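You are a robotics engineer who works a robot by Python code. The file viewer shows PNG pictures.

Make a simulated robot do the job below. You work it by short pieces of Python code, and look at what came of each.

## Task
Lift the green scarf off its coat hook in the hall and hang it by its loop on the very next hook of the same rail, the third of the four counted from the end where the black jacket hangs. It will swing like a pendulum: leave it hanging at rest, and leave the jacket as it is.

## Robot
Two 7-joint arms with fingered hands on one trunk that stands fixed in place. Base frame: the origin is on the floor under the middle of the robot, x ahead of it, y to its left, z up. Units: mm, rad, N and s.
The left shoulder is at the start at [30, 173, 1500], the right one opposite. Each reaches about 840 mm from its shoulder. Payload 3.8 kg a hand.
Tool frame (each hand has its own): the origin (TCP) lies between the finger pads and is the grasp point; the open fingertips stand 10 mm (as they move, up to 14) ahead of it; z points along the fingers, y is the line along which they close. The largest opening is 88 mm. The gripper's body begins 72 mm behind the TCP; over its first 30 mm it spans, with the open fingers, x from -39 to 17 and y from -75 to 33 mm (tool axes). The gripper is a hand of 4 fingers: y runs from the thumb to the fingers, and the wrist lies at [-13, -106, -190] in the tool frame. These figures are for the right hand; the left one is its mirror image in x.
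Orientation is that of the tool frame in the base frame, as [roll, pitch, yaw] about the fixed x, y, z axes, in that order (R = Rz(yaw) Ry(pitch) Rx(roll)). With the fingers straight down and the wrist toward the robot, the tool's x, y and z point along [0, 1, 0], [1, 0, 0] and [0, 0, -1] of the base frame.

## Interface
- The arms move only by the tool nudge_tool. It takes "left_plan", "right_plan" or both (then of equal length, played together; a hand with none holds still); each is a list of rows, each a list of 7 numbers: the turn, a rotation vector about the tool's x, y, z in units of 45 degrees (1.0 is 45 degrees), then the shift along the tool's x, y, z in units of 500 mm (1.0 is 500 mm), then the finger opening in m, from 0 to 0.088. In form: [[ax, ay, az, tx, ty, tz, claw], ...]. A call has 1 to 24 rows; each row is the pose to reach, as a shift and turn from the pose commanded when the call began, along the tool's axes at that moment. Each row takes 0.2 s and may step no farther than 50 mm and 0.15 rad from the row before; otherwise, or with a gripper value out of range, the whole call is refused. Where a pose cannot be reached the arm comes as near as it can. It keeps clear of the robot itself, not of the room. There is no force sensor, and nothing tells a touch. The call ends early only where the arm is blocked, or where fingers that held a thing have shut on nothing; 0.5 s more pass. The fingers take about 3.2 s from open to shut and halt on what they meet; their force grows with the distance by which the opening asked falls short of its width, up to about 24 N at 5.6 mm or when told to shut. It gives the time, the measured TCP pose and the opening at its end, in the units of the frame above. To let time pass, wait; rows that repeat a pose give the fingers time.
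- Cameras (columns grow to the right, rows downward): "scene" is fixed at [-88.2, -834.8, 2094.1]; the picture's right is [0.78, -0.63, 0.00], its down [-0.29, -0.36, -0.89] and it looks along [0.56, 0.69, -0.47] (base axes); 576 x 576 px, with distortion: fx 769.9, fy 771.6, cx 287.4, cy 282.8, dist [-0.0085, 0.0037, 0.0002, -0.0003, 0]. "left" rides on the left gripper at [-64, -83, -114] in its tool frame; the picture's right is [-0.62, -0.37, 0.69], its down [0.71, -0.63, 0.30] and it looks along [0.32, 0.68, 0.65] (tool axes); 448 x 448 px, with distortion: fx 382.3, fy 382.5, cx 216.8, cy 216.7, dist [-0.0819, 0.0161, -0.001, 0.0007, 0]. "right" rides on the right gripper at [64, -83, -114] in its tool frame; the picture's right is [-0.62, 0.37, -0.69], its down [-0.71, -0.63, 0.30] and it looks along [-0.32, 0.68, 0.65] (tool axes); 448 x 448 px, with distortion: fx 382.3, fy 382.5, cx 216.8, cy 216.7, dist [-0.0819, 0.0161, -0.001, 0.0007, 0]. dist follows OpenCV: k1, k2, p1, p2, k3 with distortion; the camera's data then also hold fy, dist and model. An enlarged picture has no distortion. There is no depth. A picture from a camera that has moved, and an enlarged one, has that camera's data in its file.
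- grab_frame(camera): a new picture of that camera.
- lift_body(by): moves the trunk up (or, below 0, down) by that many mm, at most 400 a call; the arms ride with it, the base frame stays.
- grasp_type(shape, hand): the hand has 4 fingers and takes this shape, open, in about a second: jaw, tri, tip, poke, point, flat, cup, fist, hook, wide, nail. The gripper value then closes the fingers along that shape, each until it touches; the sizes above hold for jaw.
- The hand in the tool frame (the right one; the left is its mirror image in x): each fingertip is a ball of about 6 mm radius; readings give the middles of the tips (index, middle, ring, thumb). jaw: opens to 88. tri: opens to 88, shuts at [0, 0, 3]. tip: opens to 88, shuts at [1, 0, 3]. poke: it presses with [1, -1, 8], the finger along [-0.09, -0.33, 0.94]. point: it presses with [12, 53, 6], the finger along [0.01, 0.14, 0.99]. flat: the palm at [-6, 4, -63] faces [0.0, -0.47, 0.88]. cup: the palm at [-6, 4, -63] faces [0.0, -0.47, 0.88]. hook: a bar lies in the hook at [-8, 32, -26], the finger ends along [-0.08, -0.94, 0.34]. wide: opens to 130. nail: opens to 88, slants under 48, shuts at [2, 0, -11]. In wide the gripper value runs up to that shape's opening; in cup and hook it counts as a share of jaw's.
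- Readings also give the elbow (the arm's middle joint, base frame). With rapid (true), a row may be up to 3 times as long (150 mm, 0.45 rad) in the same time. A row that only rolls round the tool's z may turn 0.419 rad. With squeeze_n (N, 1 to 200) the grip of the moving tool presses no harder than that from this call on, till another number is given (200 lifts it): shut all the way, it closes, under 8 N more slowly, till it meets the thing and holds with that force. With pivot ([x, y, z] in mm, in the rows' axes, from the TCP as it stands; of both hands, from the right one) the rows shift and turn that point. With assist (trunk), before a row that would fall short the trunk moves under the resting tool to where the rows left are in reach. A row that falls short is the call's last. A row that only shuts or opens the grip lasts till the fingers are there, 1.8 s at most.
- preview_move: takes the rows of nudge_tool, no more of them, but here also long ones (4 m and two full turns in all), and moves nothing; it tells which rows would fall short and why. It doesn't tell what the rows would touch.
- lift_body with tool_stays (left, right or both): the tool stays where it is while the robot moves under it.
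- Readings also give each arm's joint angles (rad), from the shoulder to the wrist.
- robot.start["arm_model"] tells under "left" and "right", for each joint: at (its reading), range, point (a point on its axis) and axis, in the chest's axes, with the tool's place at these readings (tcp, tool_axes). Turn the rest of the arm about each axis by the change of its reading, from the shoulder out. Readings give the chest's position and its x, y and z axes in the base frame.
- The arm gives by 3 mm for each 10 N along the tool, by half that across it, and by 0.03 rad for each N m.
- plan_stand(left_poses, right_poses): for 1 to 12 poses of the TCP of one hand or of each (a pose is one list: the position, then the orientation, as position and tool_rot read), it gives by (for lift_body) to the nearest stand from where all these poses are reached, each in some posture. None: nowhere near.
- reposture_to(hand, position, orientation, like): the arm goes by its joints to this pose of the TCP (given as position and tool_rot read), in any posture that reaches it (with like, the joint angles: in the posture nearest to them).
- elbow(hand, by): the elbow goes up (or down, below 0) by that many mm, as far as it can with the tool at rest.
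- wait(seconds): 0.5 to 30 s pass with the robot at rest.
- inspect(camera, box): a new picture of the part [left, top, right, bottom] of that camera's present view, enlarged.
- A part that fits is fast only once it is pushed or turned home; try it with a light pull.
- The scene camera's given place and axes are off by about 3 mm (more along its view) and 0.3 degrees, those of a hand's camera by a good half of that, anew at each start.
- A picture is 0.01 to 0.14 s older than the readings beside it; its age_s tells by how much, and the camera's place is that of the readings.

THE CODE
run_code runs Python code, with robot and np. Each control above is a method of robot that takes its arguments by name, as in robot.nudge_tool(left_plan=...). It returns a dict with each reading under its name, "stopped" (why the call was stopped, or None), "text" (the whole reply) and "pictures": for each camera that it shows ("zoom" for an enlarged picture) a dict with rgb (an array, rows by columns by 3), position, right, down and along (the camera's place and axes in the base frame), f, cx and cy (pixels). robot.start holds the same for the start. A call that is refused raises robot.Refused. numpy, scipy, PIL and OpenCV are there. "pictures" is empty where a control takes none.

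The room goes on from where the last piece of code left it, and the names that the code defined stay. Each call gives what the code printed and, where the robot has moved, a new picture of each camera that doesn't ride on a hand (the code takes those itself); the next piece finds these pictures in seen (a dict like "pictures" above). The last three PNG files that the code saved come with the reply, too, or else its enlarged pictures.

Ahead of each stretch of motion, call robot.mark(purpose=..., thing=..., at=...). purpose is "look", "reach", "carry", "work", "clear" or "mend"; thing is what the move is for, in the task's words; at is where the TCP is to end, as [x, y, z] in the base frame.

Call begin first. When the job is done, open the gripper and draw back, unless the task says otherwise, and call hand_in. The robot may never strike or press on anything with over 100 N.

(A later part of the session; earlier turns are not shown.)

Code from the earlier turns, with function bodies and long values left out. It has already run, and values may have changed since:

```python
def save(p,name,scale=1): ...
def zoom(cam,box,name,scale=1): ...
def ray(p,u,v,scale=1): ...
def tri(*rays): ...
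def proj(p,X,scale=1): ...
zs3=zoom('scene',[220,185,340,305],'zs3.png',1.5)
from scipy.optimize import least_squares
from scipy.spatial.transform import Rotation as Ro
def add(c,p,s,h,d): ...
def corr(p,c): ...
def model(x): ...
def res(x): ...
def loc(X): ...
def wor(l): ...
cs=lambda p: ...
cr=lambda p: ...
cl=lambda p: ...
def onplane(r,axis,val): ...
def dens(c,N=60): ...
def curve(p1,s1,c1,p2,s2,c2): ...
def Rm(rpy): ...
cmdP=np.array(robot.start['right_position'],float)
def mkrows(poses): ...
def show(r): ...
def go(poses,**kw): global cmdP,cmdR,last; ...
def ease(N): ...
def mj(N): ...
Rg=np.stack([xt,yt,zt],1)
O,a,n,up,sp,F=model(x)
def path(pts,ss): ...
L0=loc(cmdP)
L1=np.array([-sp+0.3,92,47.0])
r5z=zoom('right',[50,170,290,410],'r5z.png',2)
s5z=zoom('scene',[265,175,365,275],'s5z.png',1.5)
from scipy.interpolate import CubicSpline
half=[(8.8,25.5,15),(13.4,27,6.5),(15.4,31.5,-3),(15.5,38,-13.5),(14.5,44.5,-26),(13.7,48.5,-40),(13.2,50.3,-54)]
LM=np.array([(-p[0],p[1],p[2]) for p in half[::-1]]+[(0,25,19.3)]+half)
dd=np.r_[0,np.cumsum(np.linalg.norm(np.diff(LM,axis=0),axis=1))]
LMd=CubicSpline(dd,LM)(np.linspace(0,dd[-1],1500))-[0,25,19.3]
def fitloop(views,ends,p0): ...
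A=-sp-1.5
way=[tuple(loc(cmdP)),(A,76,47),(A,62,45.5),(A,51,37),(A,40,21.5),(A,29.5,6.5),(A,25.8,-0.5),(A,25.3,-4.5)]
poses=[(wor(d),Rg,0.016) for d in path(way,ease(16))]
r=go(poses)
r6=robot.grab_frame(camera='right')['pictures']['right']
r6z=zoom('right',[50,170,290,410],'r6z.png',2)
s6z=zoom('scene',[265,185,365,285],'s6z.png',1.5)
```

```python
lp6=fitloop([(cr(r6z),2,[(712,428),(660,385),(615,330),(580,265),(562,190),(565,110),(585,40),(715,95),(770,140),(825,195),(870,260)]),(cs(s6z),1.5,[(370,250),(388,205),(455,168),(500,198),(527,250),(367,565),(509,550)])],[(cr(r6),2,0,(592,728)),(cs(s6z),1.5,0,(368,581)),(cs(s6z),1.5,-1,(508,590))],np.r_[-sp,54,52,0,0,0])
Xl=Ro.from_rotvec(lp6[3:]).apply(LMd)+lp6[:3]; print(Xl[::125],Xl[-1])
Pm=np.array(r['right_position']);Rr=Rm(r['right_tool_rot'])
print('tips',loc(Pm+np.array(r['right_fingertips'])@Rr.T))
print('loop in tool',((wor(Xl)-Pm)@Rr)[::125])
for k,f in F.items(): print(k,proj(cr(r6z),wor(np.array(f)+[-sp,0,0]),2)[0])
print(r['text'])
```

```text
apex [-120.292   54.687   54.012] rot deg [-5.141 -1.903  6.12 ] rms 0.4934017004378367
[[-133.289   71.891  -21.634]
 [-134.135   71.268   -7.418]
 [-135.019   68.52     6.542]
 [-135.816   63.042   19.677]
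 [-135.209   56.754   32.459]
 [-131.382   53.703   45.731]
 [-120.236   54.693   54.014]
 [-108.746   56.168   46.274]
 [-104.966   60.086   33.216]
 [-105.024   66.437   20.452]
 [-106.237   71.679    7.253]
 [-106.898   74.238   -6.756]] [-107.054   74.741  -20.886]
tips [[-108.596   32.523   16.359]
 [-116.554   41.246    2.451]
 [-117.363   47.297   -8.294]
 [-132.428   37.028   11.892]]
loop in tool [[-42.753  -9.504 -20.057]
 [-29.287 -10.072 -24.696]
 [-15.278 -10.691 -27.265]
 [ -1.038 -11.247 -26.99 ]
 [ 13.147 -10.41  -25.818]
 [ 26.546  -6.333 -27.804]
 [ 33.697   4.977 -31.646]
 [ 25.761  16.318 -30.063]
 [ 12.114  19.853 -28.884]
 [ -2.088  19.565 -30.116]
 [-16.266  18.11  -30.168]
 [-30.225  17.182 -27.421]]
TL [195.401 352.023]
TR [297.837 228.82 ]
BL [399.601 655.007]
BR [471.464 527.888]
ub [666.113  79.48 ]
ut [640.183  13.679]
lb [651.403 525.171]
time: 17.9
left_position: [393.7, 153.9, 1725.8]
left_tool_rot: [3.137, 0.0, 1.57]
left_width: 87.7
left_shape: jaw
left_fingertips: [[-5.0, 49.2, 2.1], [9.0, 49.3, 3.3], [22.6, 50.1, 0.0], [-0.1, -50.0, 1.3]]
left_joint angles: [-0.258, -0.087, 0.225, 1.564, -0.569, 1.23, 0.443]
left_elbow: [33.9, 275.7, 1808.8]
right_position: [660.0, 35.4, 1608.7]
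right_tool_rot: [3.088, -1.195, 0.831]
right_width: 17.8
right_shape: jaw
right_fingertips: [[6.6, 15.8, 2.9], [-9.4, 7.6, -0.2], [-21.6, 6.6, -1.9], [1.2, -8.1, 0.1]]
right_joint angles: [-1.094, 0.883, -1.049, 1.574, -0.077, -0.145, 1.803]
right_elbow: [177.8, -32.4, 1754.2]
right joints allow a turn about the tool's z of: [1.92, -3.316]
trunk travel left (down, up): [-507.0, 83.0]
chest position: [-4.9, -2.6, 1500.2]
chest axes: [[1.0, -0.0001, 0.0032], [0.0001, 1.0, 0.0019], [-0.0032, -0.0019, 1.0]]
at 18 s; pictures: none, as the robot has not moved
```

```python
L0=loc(cmdP); L1=np.array([-124.3,38.0,10.0])
robot.mark(purpose='mend',thing='the loop of the green scarf on the third hook',at=wor(L1).tolist())
poses=[(wor(L0+(L1-L0)*s),Rg,0.016) for s in ease(4)]+[(wor(L1),Rg,g) for g in np.linspace(0.020,0.056,10)]
r=go(poses)
r7=robot.grab_frame(camera='right')['pictures']['right']; save(r7,'r7.png',2)
r7z=zoom('right',[70,150,310,390],'r7z.png',2)
s7z=zoom('scene',[265,185,365,285],'s7z.png',1.5)
```

```text
t 19.0 stopped stopped in row 2 (right hand): the held thing left the tool; the commanded pose is now the measured one loc [-121.844   28.747    6.872] cmd [-124.3   38.    10. ] rot err [-0.     0.001 -0.006] w 17.3
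tips [[4.1, 11.7, 2.3], [-10.1, 16.0, 4.6], [-23.5, 21.8, 1.5], [-2.7, -17.1, 2.3]] q [-1.089, 0.867, -1.035, 1.578, -0.08, -0.141, 1.796] elbow [176.4, -38.1, 1757.9] chest [4.0, 2.0, 1499.7] left [402.9, 158.5, 1722.1]
time: 19.0
left_position: [402.9, 158.5, 1722.1]
left_tool_rot: [-3.137, 0.001, 1.573]
left_width: 87.7
left_shape: jaw
left_fingertips: [[-5.0, 49.2, 2.1], [9.0, 49.3, 3.3], [22.6, 50.1, 0.0], [-0.1, -50.0, 1.3]]
left_joint angles: [-0.258, -0.086, 0.225, 1.56, -0.569, 1.232, 0.443]
left_elbow: [32.3, 275.4, 1808.3]
right_position: [668.0, 39.9, 1604.6]
right_tool_rot: [3.126, -1.188, 0.801]
right_width: 17.3
right_shape: jaw
right_fingertips: [[4.1, 11.7, 2.3], [-10.1, 16.0, 4.6], [-23.5, 21.8, 1.5], [-2.7, -17.1, 2.3]]
right_joint angles: [-1.089, 0.867, -1.035, 1.578, -0.08, -0.141, 1.796]
right_elbow: [176.4, -38.1, 1757.9]
right joints allow a turn about the tool's z of: [1.92, -3.316]
trunk travel left (down, up): [-507.0, 83.0]
chest position: [4.0, 2.0, 1499.7]
chest axes: [[1.0, 0.0006, -0.0023], [-0.0006, 1.0, -0.001], [0.0023, 0.001, 1.0]]
stopped in row 2 (right hand): the held thing left the tool; the commanded pose is now the measured one
r7z.png 1.82 times; it has an f, cx and cy of its own (448, 448, 3)
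s7z.png 5.76 times; it has an f, cx and cy of its own (576, 576, 3)
at 19 s; pictures: scene, r7.png, r7z.png, s7z.png
```

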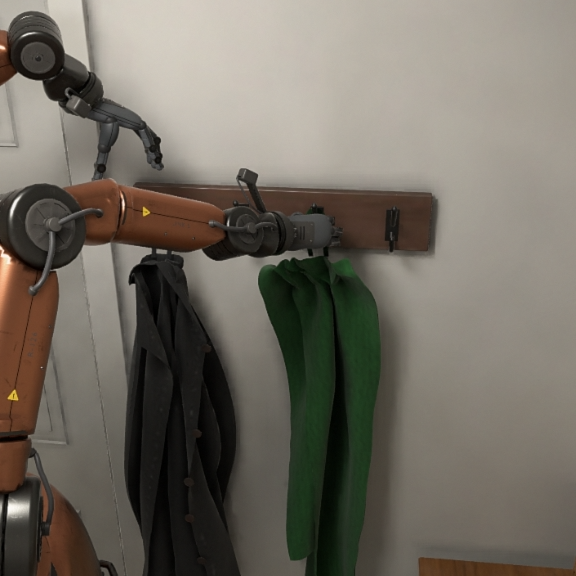

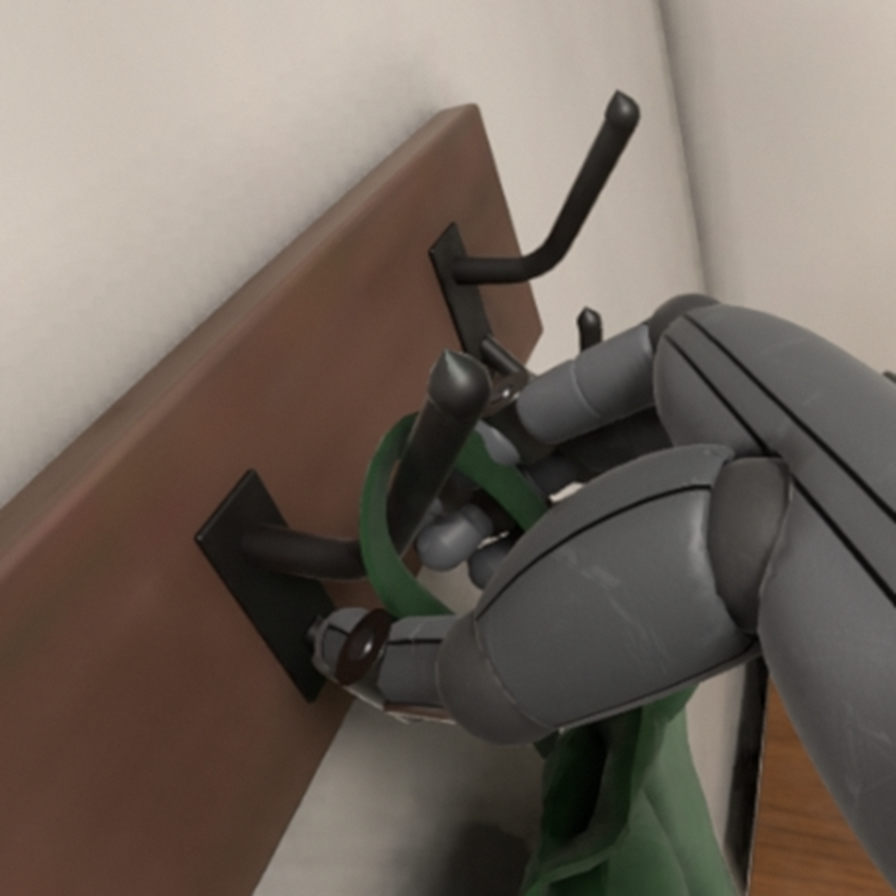

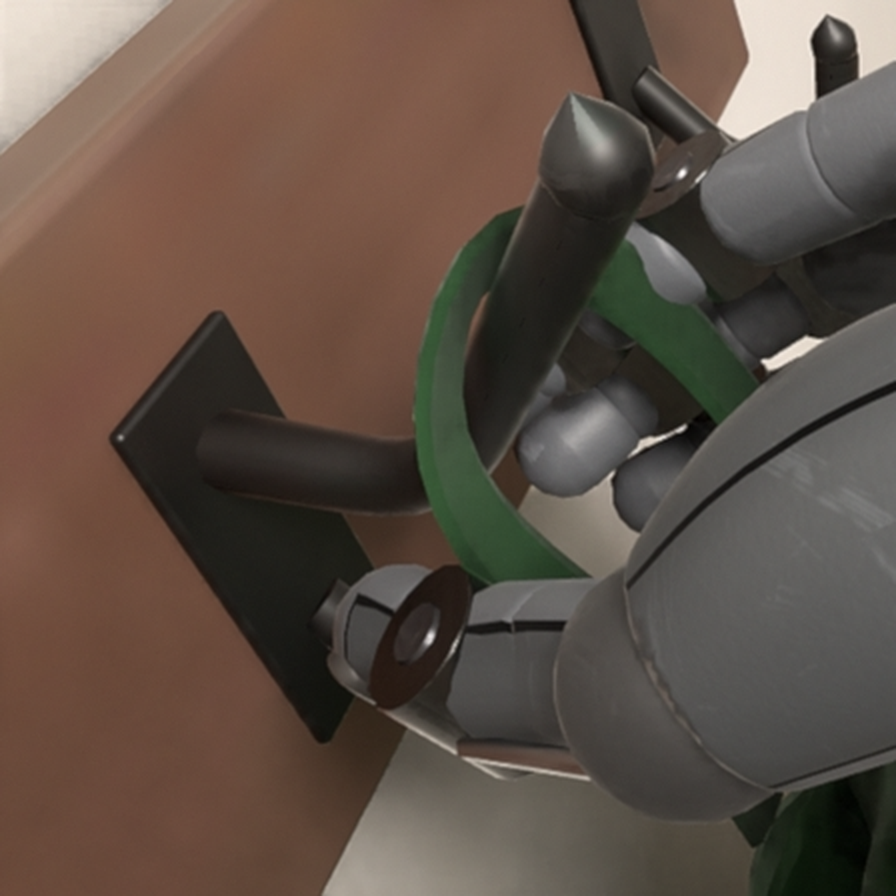

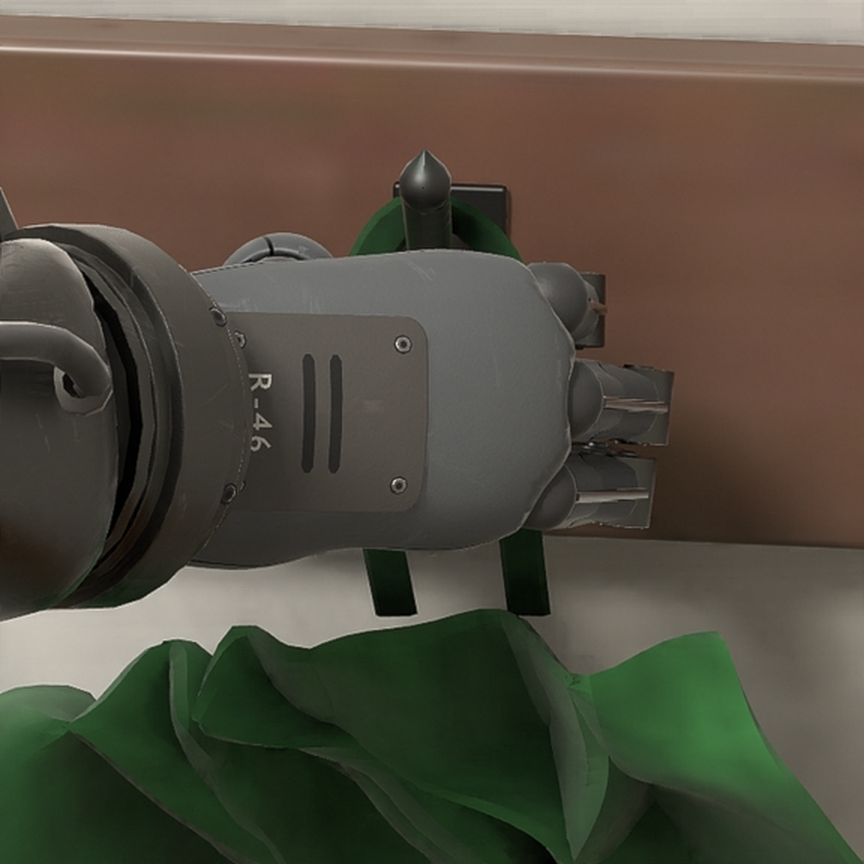

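```python
cmdP=np.array(r['right_position'],float); cmdR=Rm(r['right_tool_rot'])
robot.mark(purpose='clear',thing='the loop of the green scarf on the third hook',at=cmdP.tolist())
r=go([(cmdP.copy(),cmdR.copy(),g) for g in np.linspace(0.022,0.062,10)])
r8=robot.grab_frame(camera='right')['pictures']['right']; save(r8,'r8.png',2)
r8z=zoom('right',[70,170,310,410],'r8z.png',2)
s8z=zoom('scene',[265,185,365,285],'s8z.png',1.5)
```

```text
t 27.2 stopped None loc [-124.952   32.285    8.972] cmd [-121.844   28.747    6.872] rot err [ 0.001  0.005 -0.006] w 56.6
tips [[5.1, 30.1, 4.0], [-9.5, 36.8, 2.3], [-22.9, 36.8, -0.2], [3.0, -16.9, -0.1]] q [-1.094, 0.871, -1.04, 1.581, -0.075, -0.147, 1.798] elbow [176.1, -32.8, 1756.8] chest [0.4, 1.9, 1500.3] left [399.8, 156.3, 1723.6]
r8z.png 1.81 times; it has an f, cx and cy of its own (448, 448, 3)
s8z.png 5.76 times; it has an f, cx and cy of its own (576, 576, 3)
at 27 s; pictures: scene, r8.png, r8z.png, s8z.png
```

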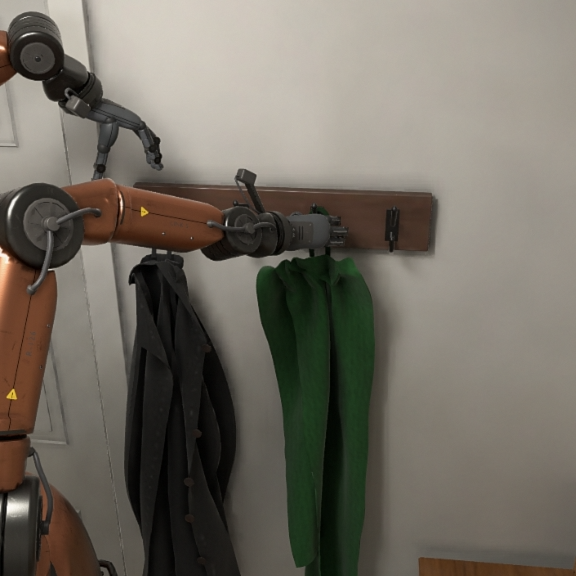

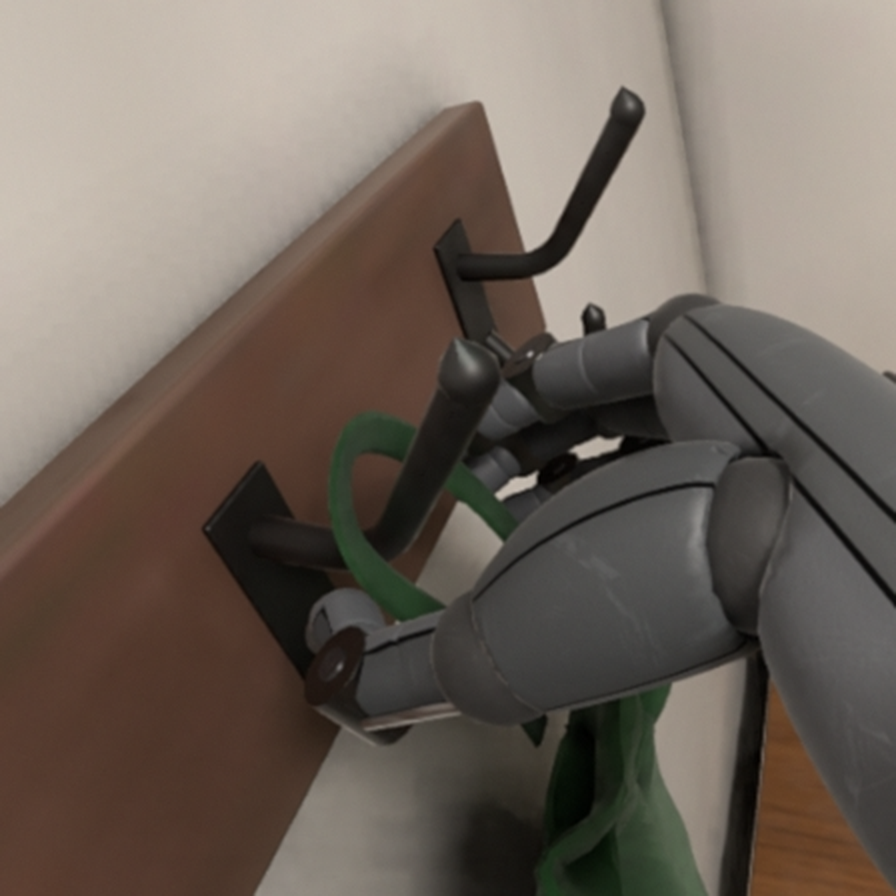

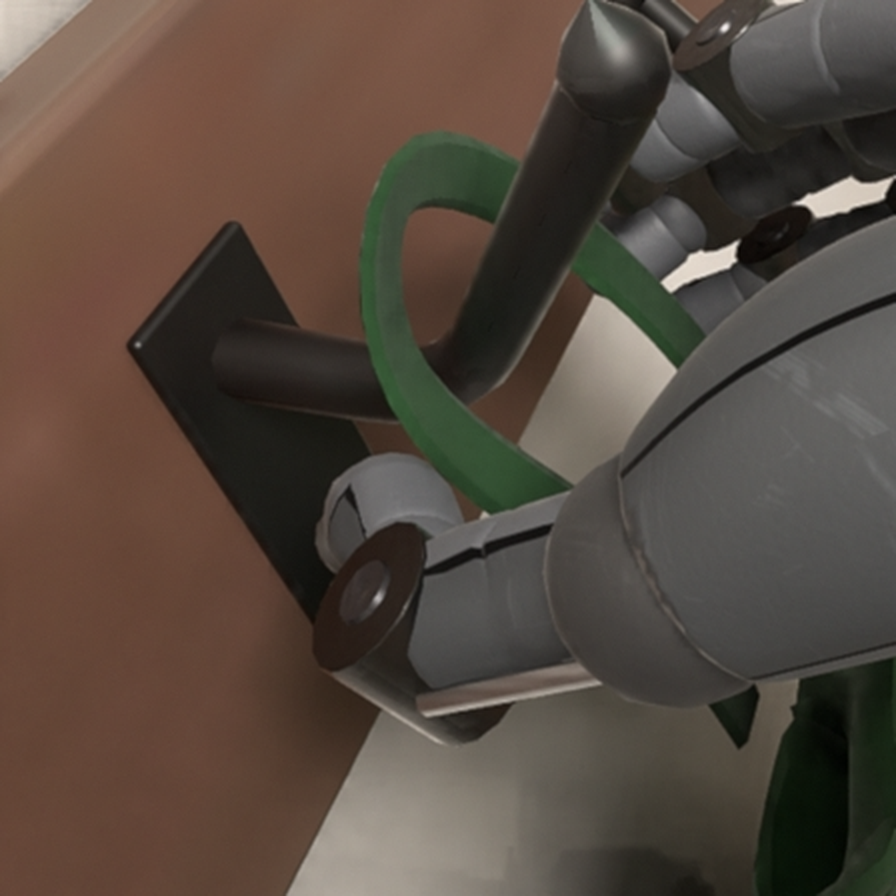

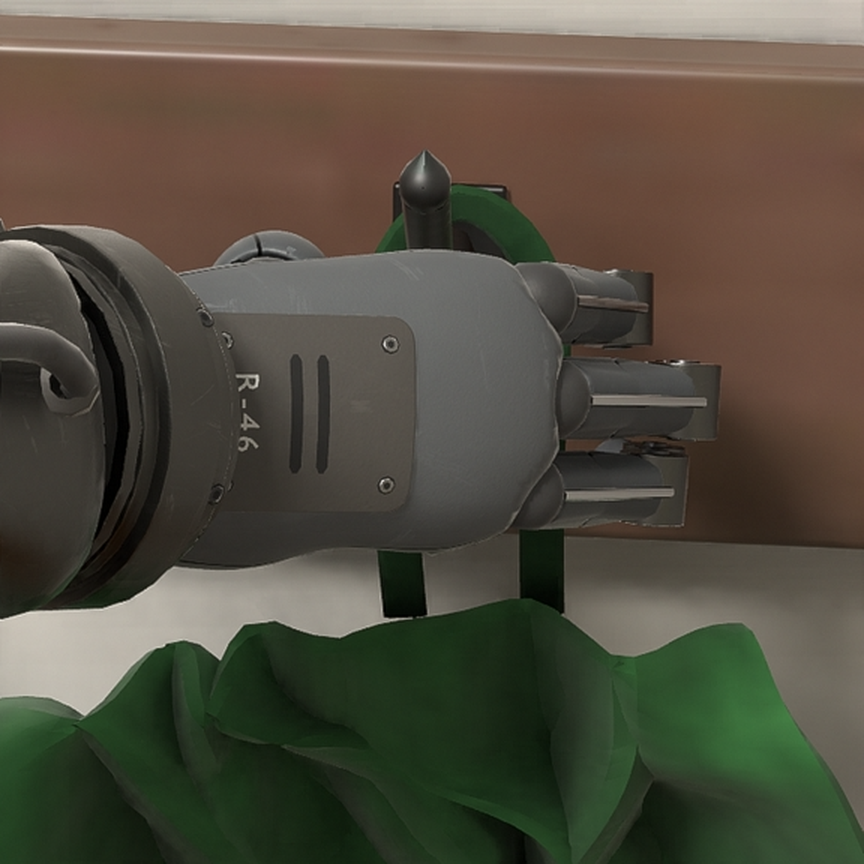

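```python
lp8=fitloop([(cr(r8z),2,[(530,495),(470,455),(420,400),(390,330),(381,260),(392,195),(430,168),(490,185),(600,262),(650,310),(688,355)]),(cs(s8z),1.5,[(398,245),(470,203),(510,222),(535,255),(402,560),(541,540)])],[(cr(r8z),2,0,(750,720)),(cs(s8z),1.5,0,(405,617)),(cs(s8z),1.5,-1,(542,612))],np.r_[-sp,32,38,0,0,0])
Xl=Ro.from_rotvec(lp8[3:]).apply(LMd)+lp8[:3]; print(Xl[::125],Xl[-1])
Pm=np.array(r['right_position']);Rr=Rm(r['right_tool_rot'])
print('tips',loc(Pm+np.array(r['right_fingertips'])@Rr.T))
print('loop in tool',((wor(Xl)-Pm)@Rr)[::125])
g=robot.grab_frame(camera='right'); print(g['text']); save(g['pictures']['right'],'r9.png',2)
l9=robot.grab_frame(camera='left')['pictures']['left']; save(l9,'l9.png',2)
l9z=zoom('left',[230,0,370,140],'l9z.png',2)
```

```text
apex [-120.066   29.557   36.382] rot deg [-3.199 -3.454 -1.465] rms 0.40583987592324366
[[-128.188   50.98   -38.867]
 [-129.582   49.97   -24.716]
 [-131.282   46.868  -10.907]
 [-133.22    41.08     1.973]
 [-133.86    34.317   14.51 ]
 [-130.906   30.325   27.755]
 [-120.009   29.556   36.385]
 [-108.173   29.79    29.041]
 [-103.483   33.642   16.262]
 [-102.291   40.394    3.761]
 [-102.373   46.214   -9.249]
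 [-102.228   49.331  -23.16 ]] [-101.844   50.35   -37.258]
tips [[ -94.918   26.536   12.566]
 [ -88.042   33.465   -0.304]
 [ -87.88    40.729  -11.838]
 [-141.886   31.357   11.613]]
loop in tool [[-51.319  -3.852   0.263]
 [-37.777  -5.087  -4.014]
 [-23.777  -6.62   -6.222]
 [ -9.648  -8.388  -5.589]
 [  4.505  -8.858  -3.925]
 [ 18.252  -5.739  -5.099]
 [ 26.427   5.255  -7.573]
 [ 19.373  17.01   -5.091]
 [  6.018  21.54   -3.962]
 [ -8.105  22.561  -5.631]
 [-22.342  22.309  -6.243]
 [-36.423  22.286  -4.012]]
taken
l9z.png 3.03 times; it has an f, cx and cy of its own (448, 448, 3)
at 27 s; pictures: r9.png, l9.png, l9z.png
```

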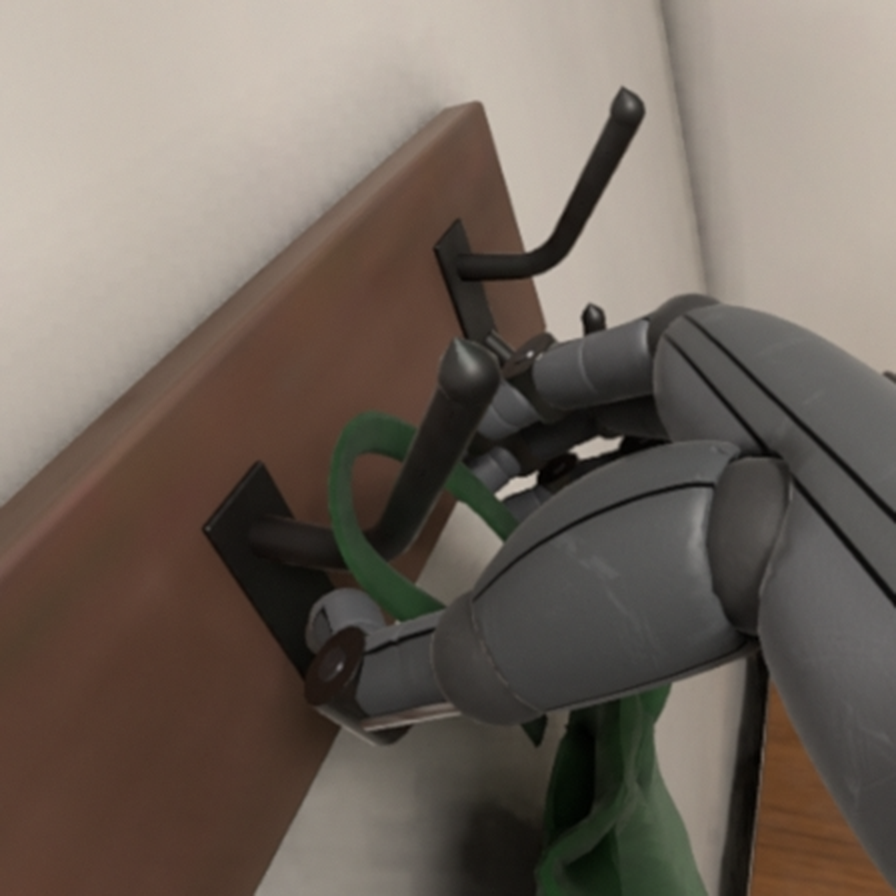

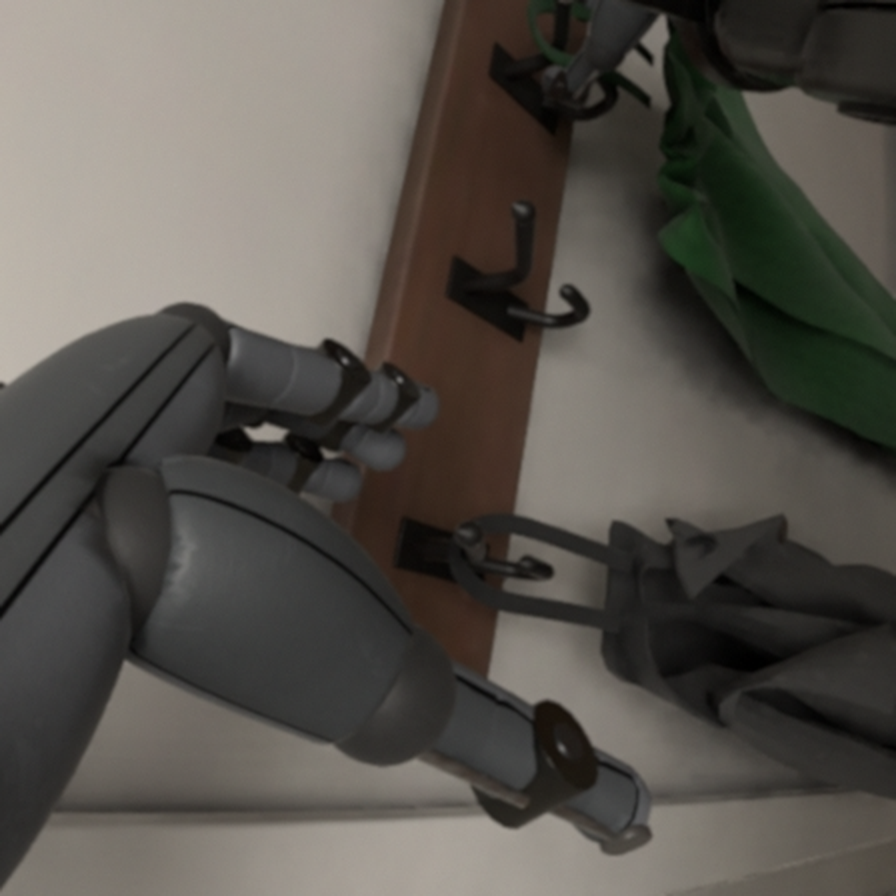

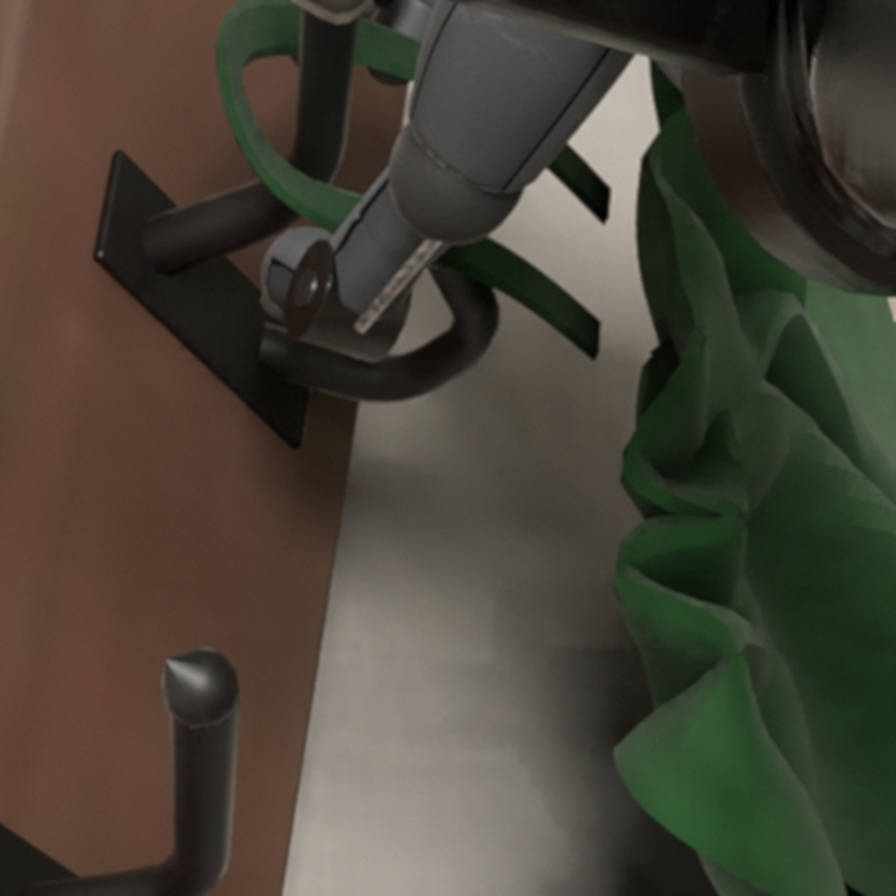

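```python
cmdP=np.array(r['right_position'],float); cmdR=Rm(r['right_tool_rot'])
L0=loc(cmdP); L1=L0+[-4.5,-3.5,-15.5]
robot.mark(purpose='carry',thing='the green scarf, its loop into the bend of the third hook',at=wor(L1).tolist())
R0=cmdR.copy()
poses=[(wor(L0+(L1-L0)*s),R0,0.062) for s in ease(6)]+[(wor(L1),R0,0.088)]
r=go(poses)
r10=robot.grab_frame(camera='right')['pictures']['right']; save(r10,'r10.png',2)
l10z=zoom('left',[230,0,370,140],'l10z.png',2)
s10z=zoom('scene',[265,185,365,285],'s10z.png',1.5)
```

```text
t 31.3 stopped None loc [-109.744   37.858   -0.228] cmd [-129.452   28.785   -6.528] rot err [-0.018  0.011  0.026] w 83.7
tips [[5.0, 49.7, 1.7], [-8.8, 50.4, 2.8], [-23.2, 51.1, 0.3], [2.4, -44.2, 2.9]] q [-1.084, 0.885, -1.047, 1.593, -0.052, -0.162, 1.805] elbow [183.0, -36.9, 1753.6] chest [1.7, -5.2, 1499.7] left [402.6, 150.1, 1723.9]
l10z.png 3.03 times; it has an f, cx and cy of its own (448, 448, 3)
s10z.png 5.76 times; it has an f, cx and cy of its own (576, 576, 3)
at 31 s; pictures: scene, r10.png, l10z.png, s10z.png
```

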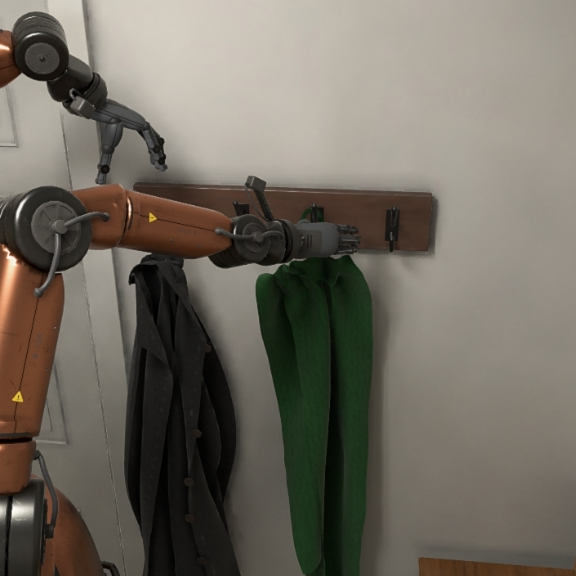

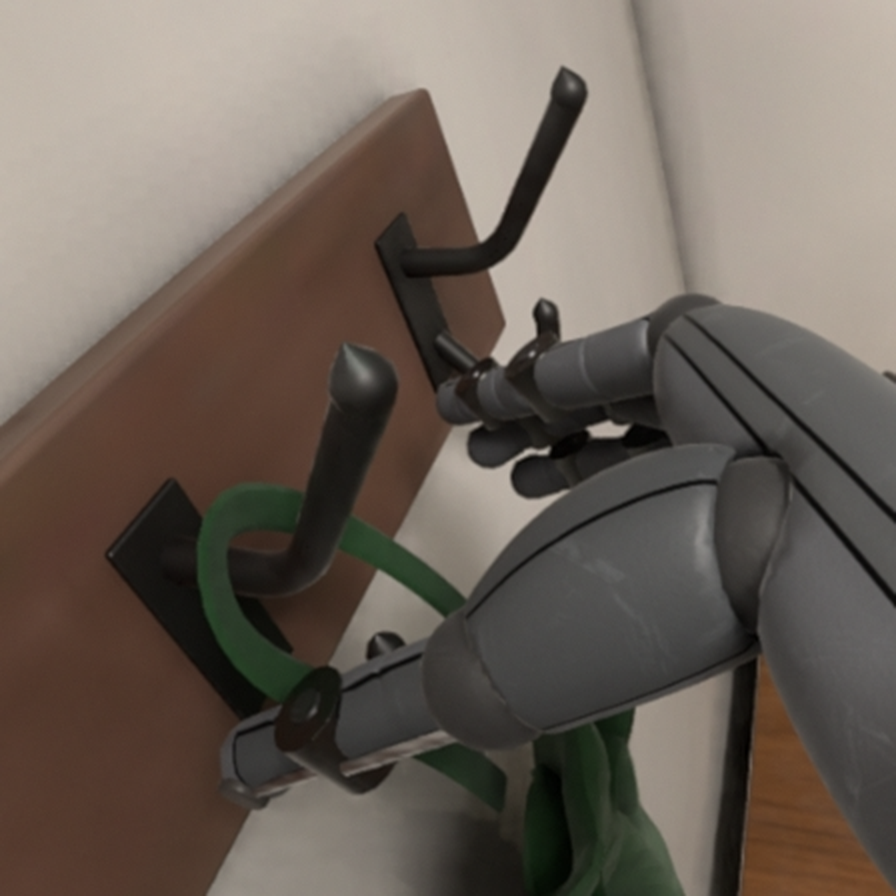

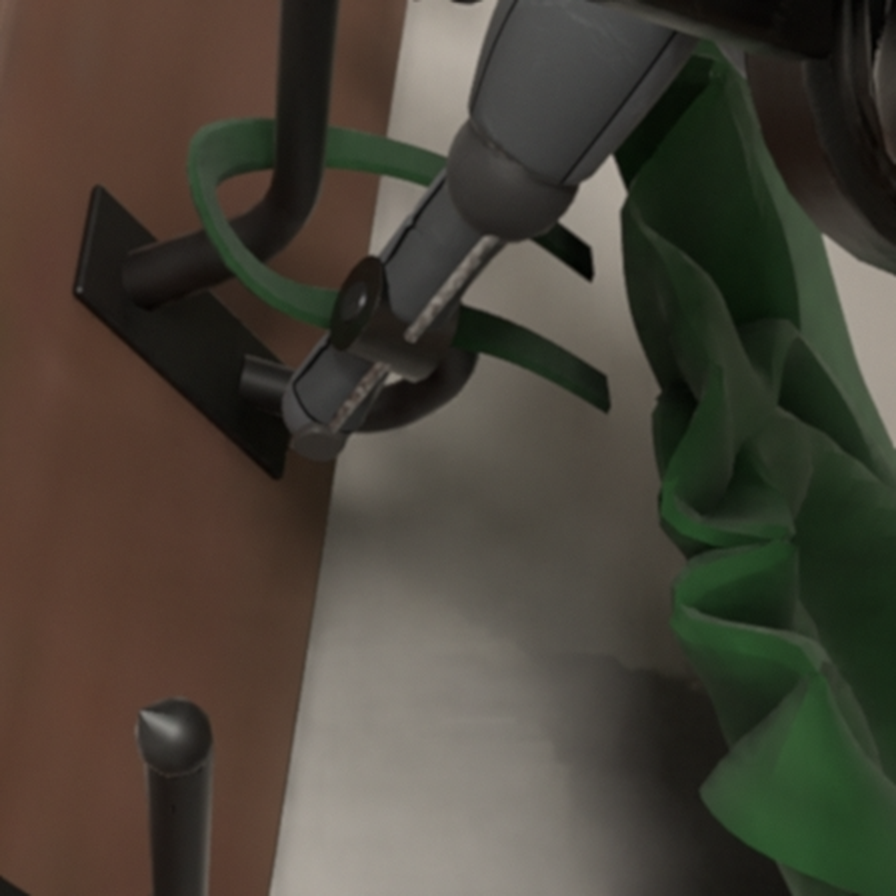

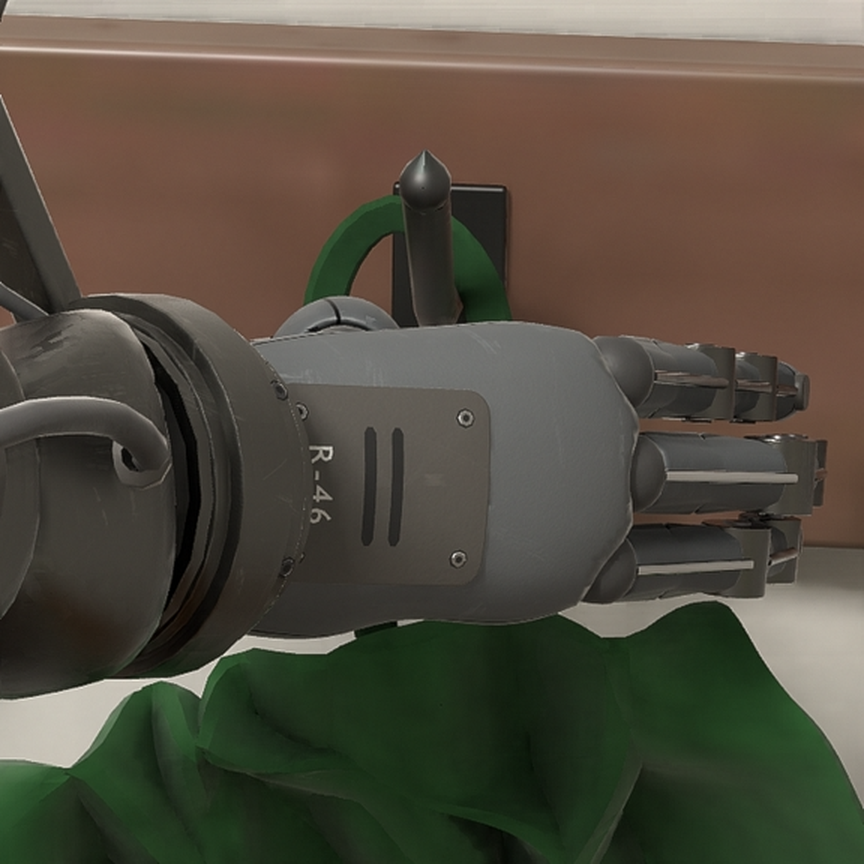

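```python
lp10=fitloop([(cr(r10),2,[(290,680),(250,655),(222,610),(212,560),(222,520),(255,503),(290,510),(360,538),(410,570),(455,603),(440,757)]),(cs(s10z),1.5,[(327,290),(345,248),(385,215),(470,265),(488,310)]),(cl(l10z),2,[(320,307),(265,285),(225,240),(203,190),(205,155),(250,143),(360,150),(435,168),(480,333),(550,362)])],[(cr(r10),2,0,(505,793)),(cl(l10z),2,0,(609,394)),(cl(l10z),2,-1,(592,265))],np.r_[-sp,32,38,0,0,0])
Xl=Ro.from_rotvec(lp10[3:]).apply(LMd)+lp10[:3]; print(Xl[::125],Xl[-1])
Pm=np.array(r['right_position']);Rr=Rm(r['right_tool_rot'])
print('tips',loc(Pm+np.array(r['right_fingertips'])@Rr.T))
print('loop in tool',((wor(Xl)-Pm)@Rr)[::125])
for nm,u,v in [('ip disc top',(308,708),(359,302)),('nail',(240,793),(315,440)),('mcp',(470,690),(505,180))]:
    X,e=tri(ray(cr(r10),*u,2),ray(cl(l10z),*v,2)); print(nm,loc(X),(X-Pm)@Rr,e)
r10z=zoom('right',[85,230,275,420],'r10z.png',2)
l10y=zoom('left',[255,10,335,90],'l10y.png',2)
```

```text
apex [-133.124   31.622   34.878] rot deg [ 0.662 -6.848 -8.371] rms 0.8334663780033382
[[-133.663   58.782  -38.941]
 [-136.114   57.011  -25.011]
 [-139.082   53.227  -11.591]
 [-142.53    46.871    0.691]
 [-144.781   39.418   12.637]
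 [-143.201   34.237   25.704]
 [-133.069   31.614   34.885]
 [-120.815   30.929   28.292]
 [-114.866   35.033   16.129]
 [-112.073   42.408    4.251]
 [-110.614   49.043   -8.279]
 [-109.178   53.034  -21.889]] [-107.732   54.93   -35.827]
tips [[ -59.959   35.525    3.516]
 [ -59.425   39.459   -9.764]
 [ -58.963   46.967  -22.315]
 [-153.85    33.36     1.251]]
loop in tool [[-43.958 -23.229  -6.064]
 [-30.353 -25.804  -9.449]
 [-16.51  -28.936 -10.781]
 [ -2.813 -32.595  -9.312]
 [ 10.979 -35.077  -6.679]
 [ 25.055 -33.689  -6.501]
 [ 34.701 -23.672  -7.169]
 [ 28.957 -11.394  -3.952]
 [ 16.213  -5.284  -3.318]
 [  2.519  -2.261  -5.894]
 [-11.535  -0.584  -7.568]
 [-25.652   1.022  -6.388]]
ip disc top [-153.477   52.744   19.091] [ 12.112 -43.531 -21.582] [0.5, 0.5]
nail [-161.955   36.724    5.341] [  4.903 -52.257  -1.846] [0.9, 0.9]
mcp [-151.805   80.588   26.502] [  9.073 -41.321 -50.198] [0.4, 0.4]
r10z.png 2.27 times; it has an f, cx and cy of its own (448, 448, 3)
l10y.png 5.27 times; it has an f, cx and cy of its own (448, 448, 3)
at 31 s; pictures: r10z.png, l10y.png
```

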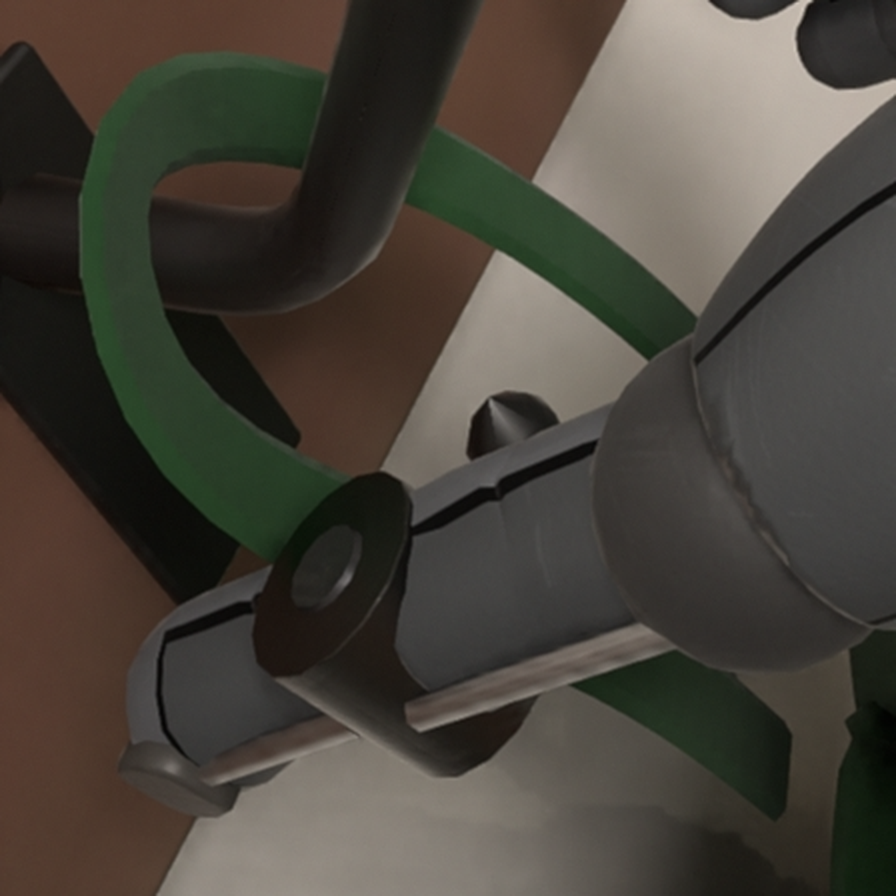

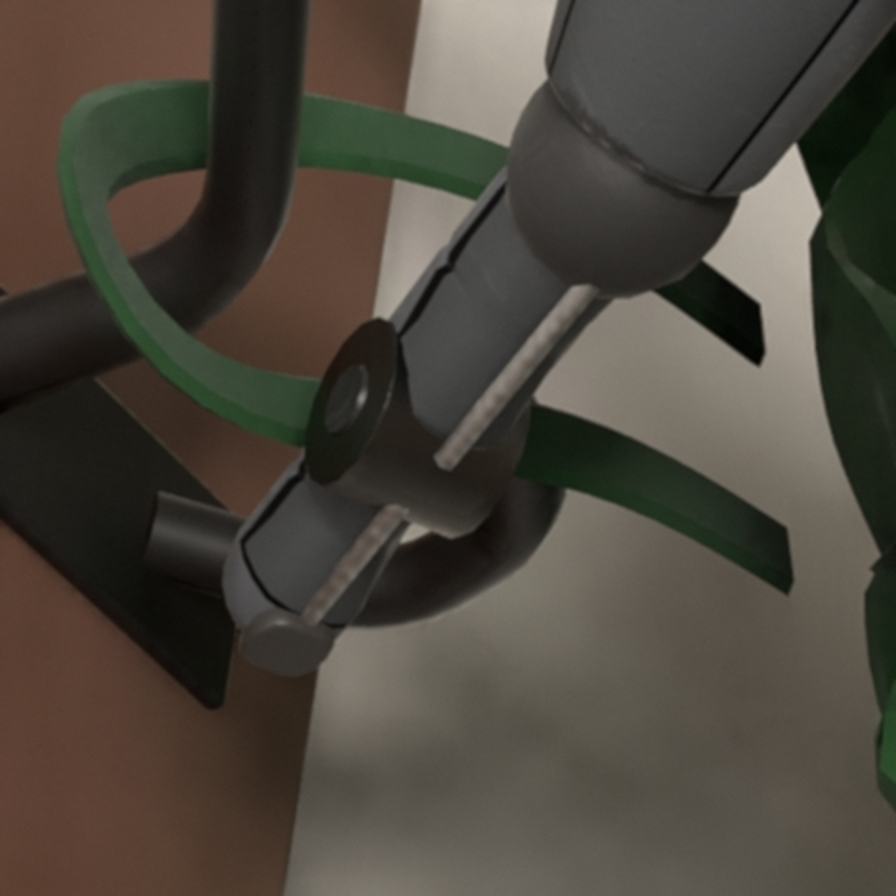

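```python
way=[tuple(loc(cmdP)),(-108,35,-3),(-101,35,-6),(-100,33,-13)]
robot.mark(purpose='mend',thing='the loop of the green scarf, snagged on the thumb',at=wor(way[-1]).tolist())
r=go([(wor(d),R0,0.088) for d in path(way,ease(9))])
r11=robot.grab_frame(camera='right')['pictures']['right']; save(r11,'r11.png',2)
l11z=zoom('left',[230,0,370,140],'l11z.png',2)
s11z=zoom('scene',[265,185,365,285],'s11z.png',1.5)
```

```text
t 33.6 stopped None loc [-91.921  41.942  -4.128] cmd [-100.   33.  -13.] rot err [-0.002  0.01   0.016] w 88.1
tips [[5.0, 49.7, 1.7], [-8.8, 50.4, 2.8], [-23.2, 51.1, 0.3], [4.1, -58.4, -1.8]] q [-0.983, 0.85, -0.965, 1.567, -0.103, -0.19, 1.778] elbow [198.6, -55.8, 1751.4] chest [-0.3, -2.4, 1499.8] left [399.3, 153.7, 1724.0]
l11z.png 3.03 times; it has an f, cx and cy of its own (448, 448, 3)
s11z.png 5.76 times; it has an f, cx and cy of its own (576, 576, 3)
at 34 s; pictures: scene, r11.png, l11z.png, s11z.png
```

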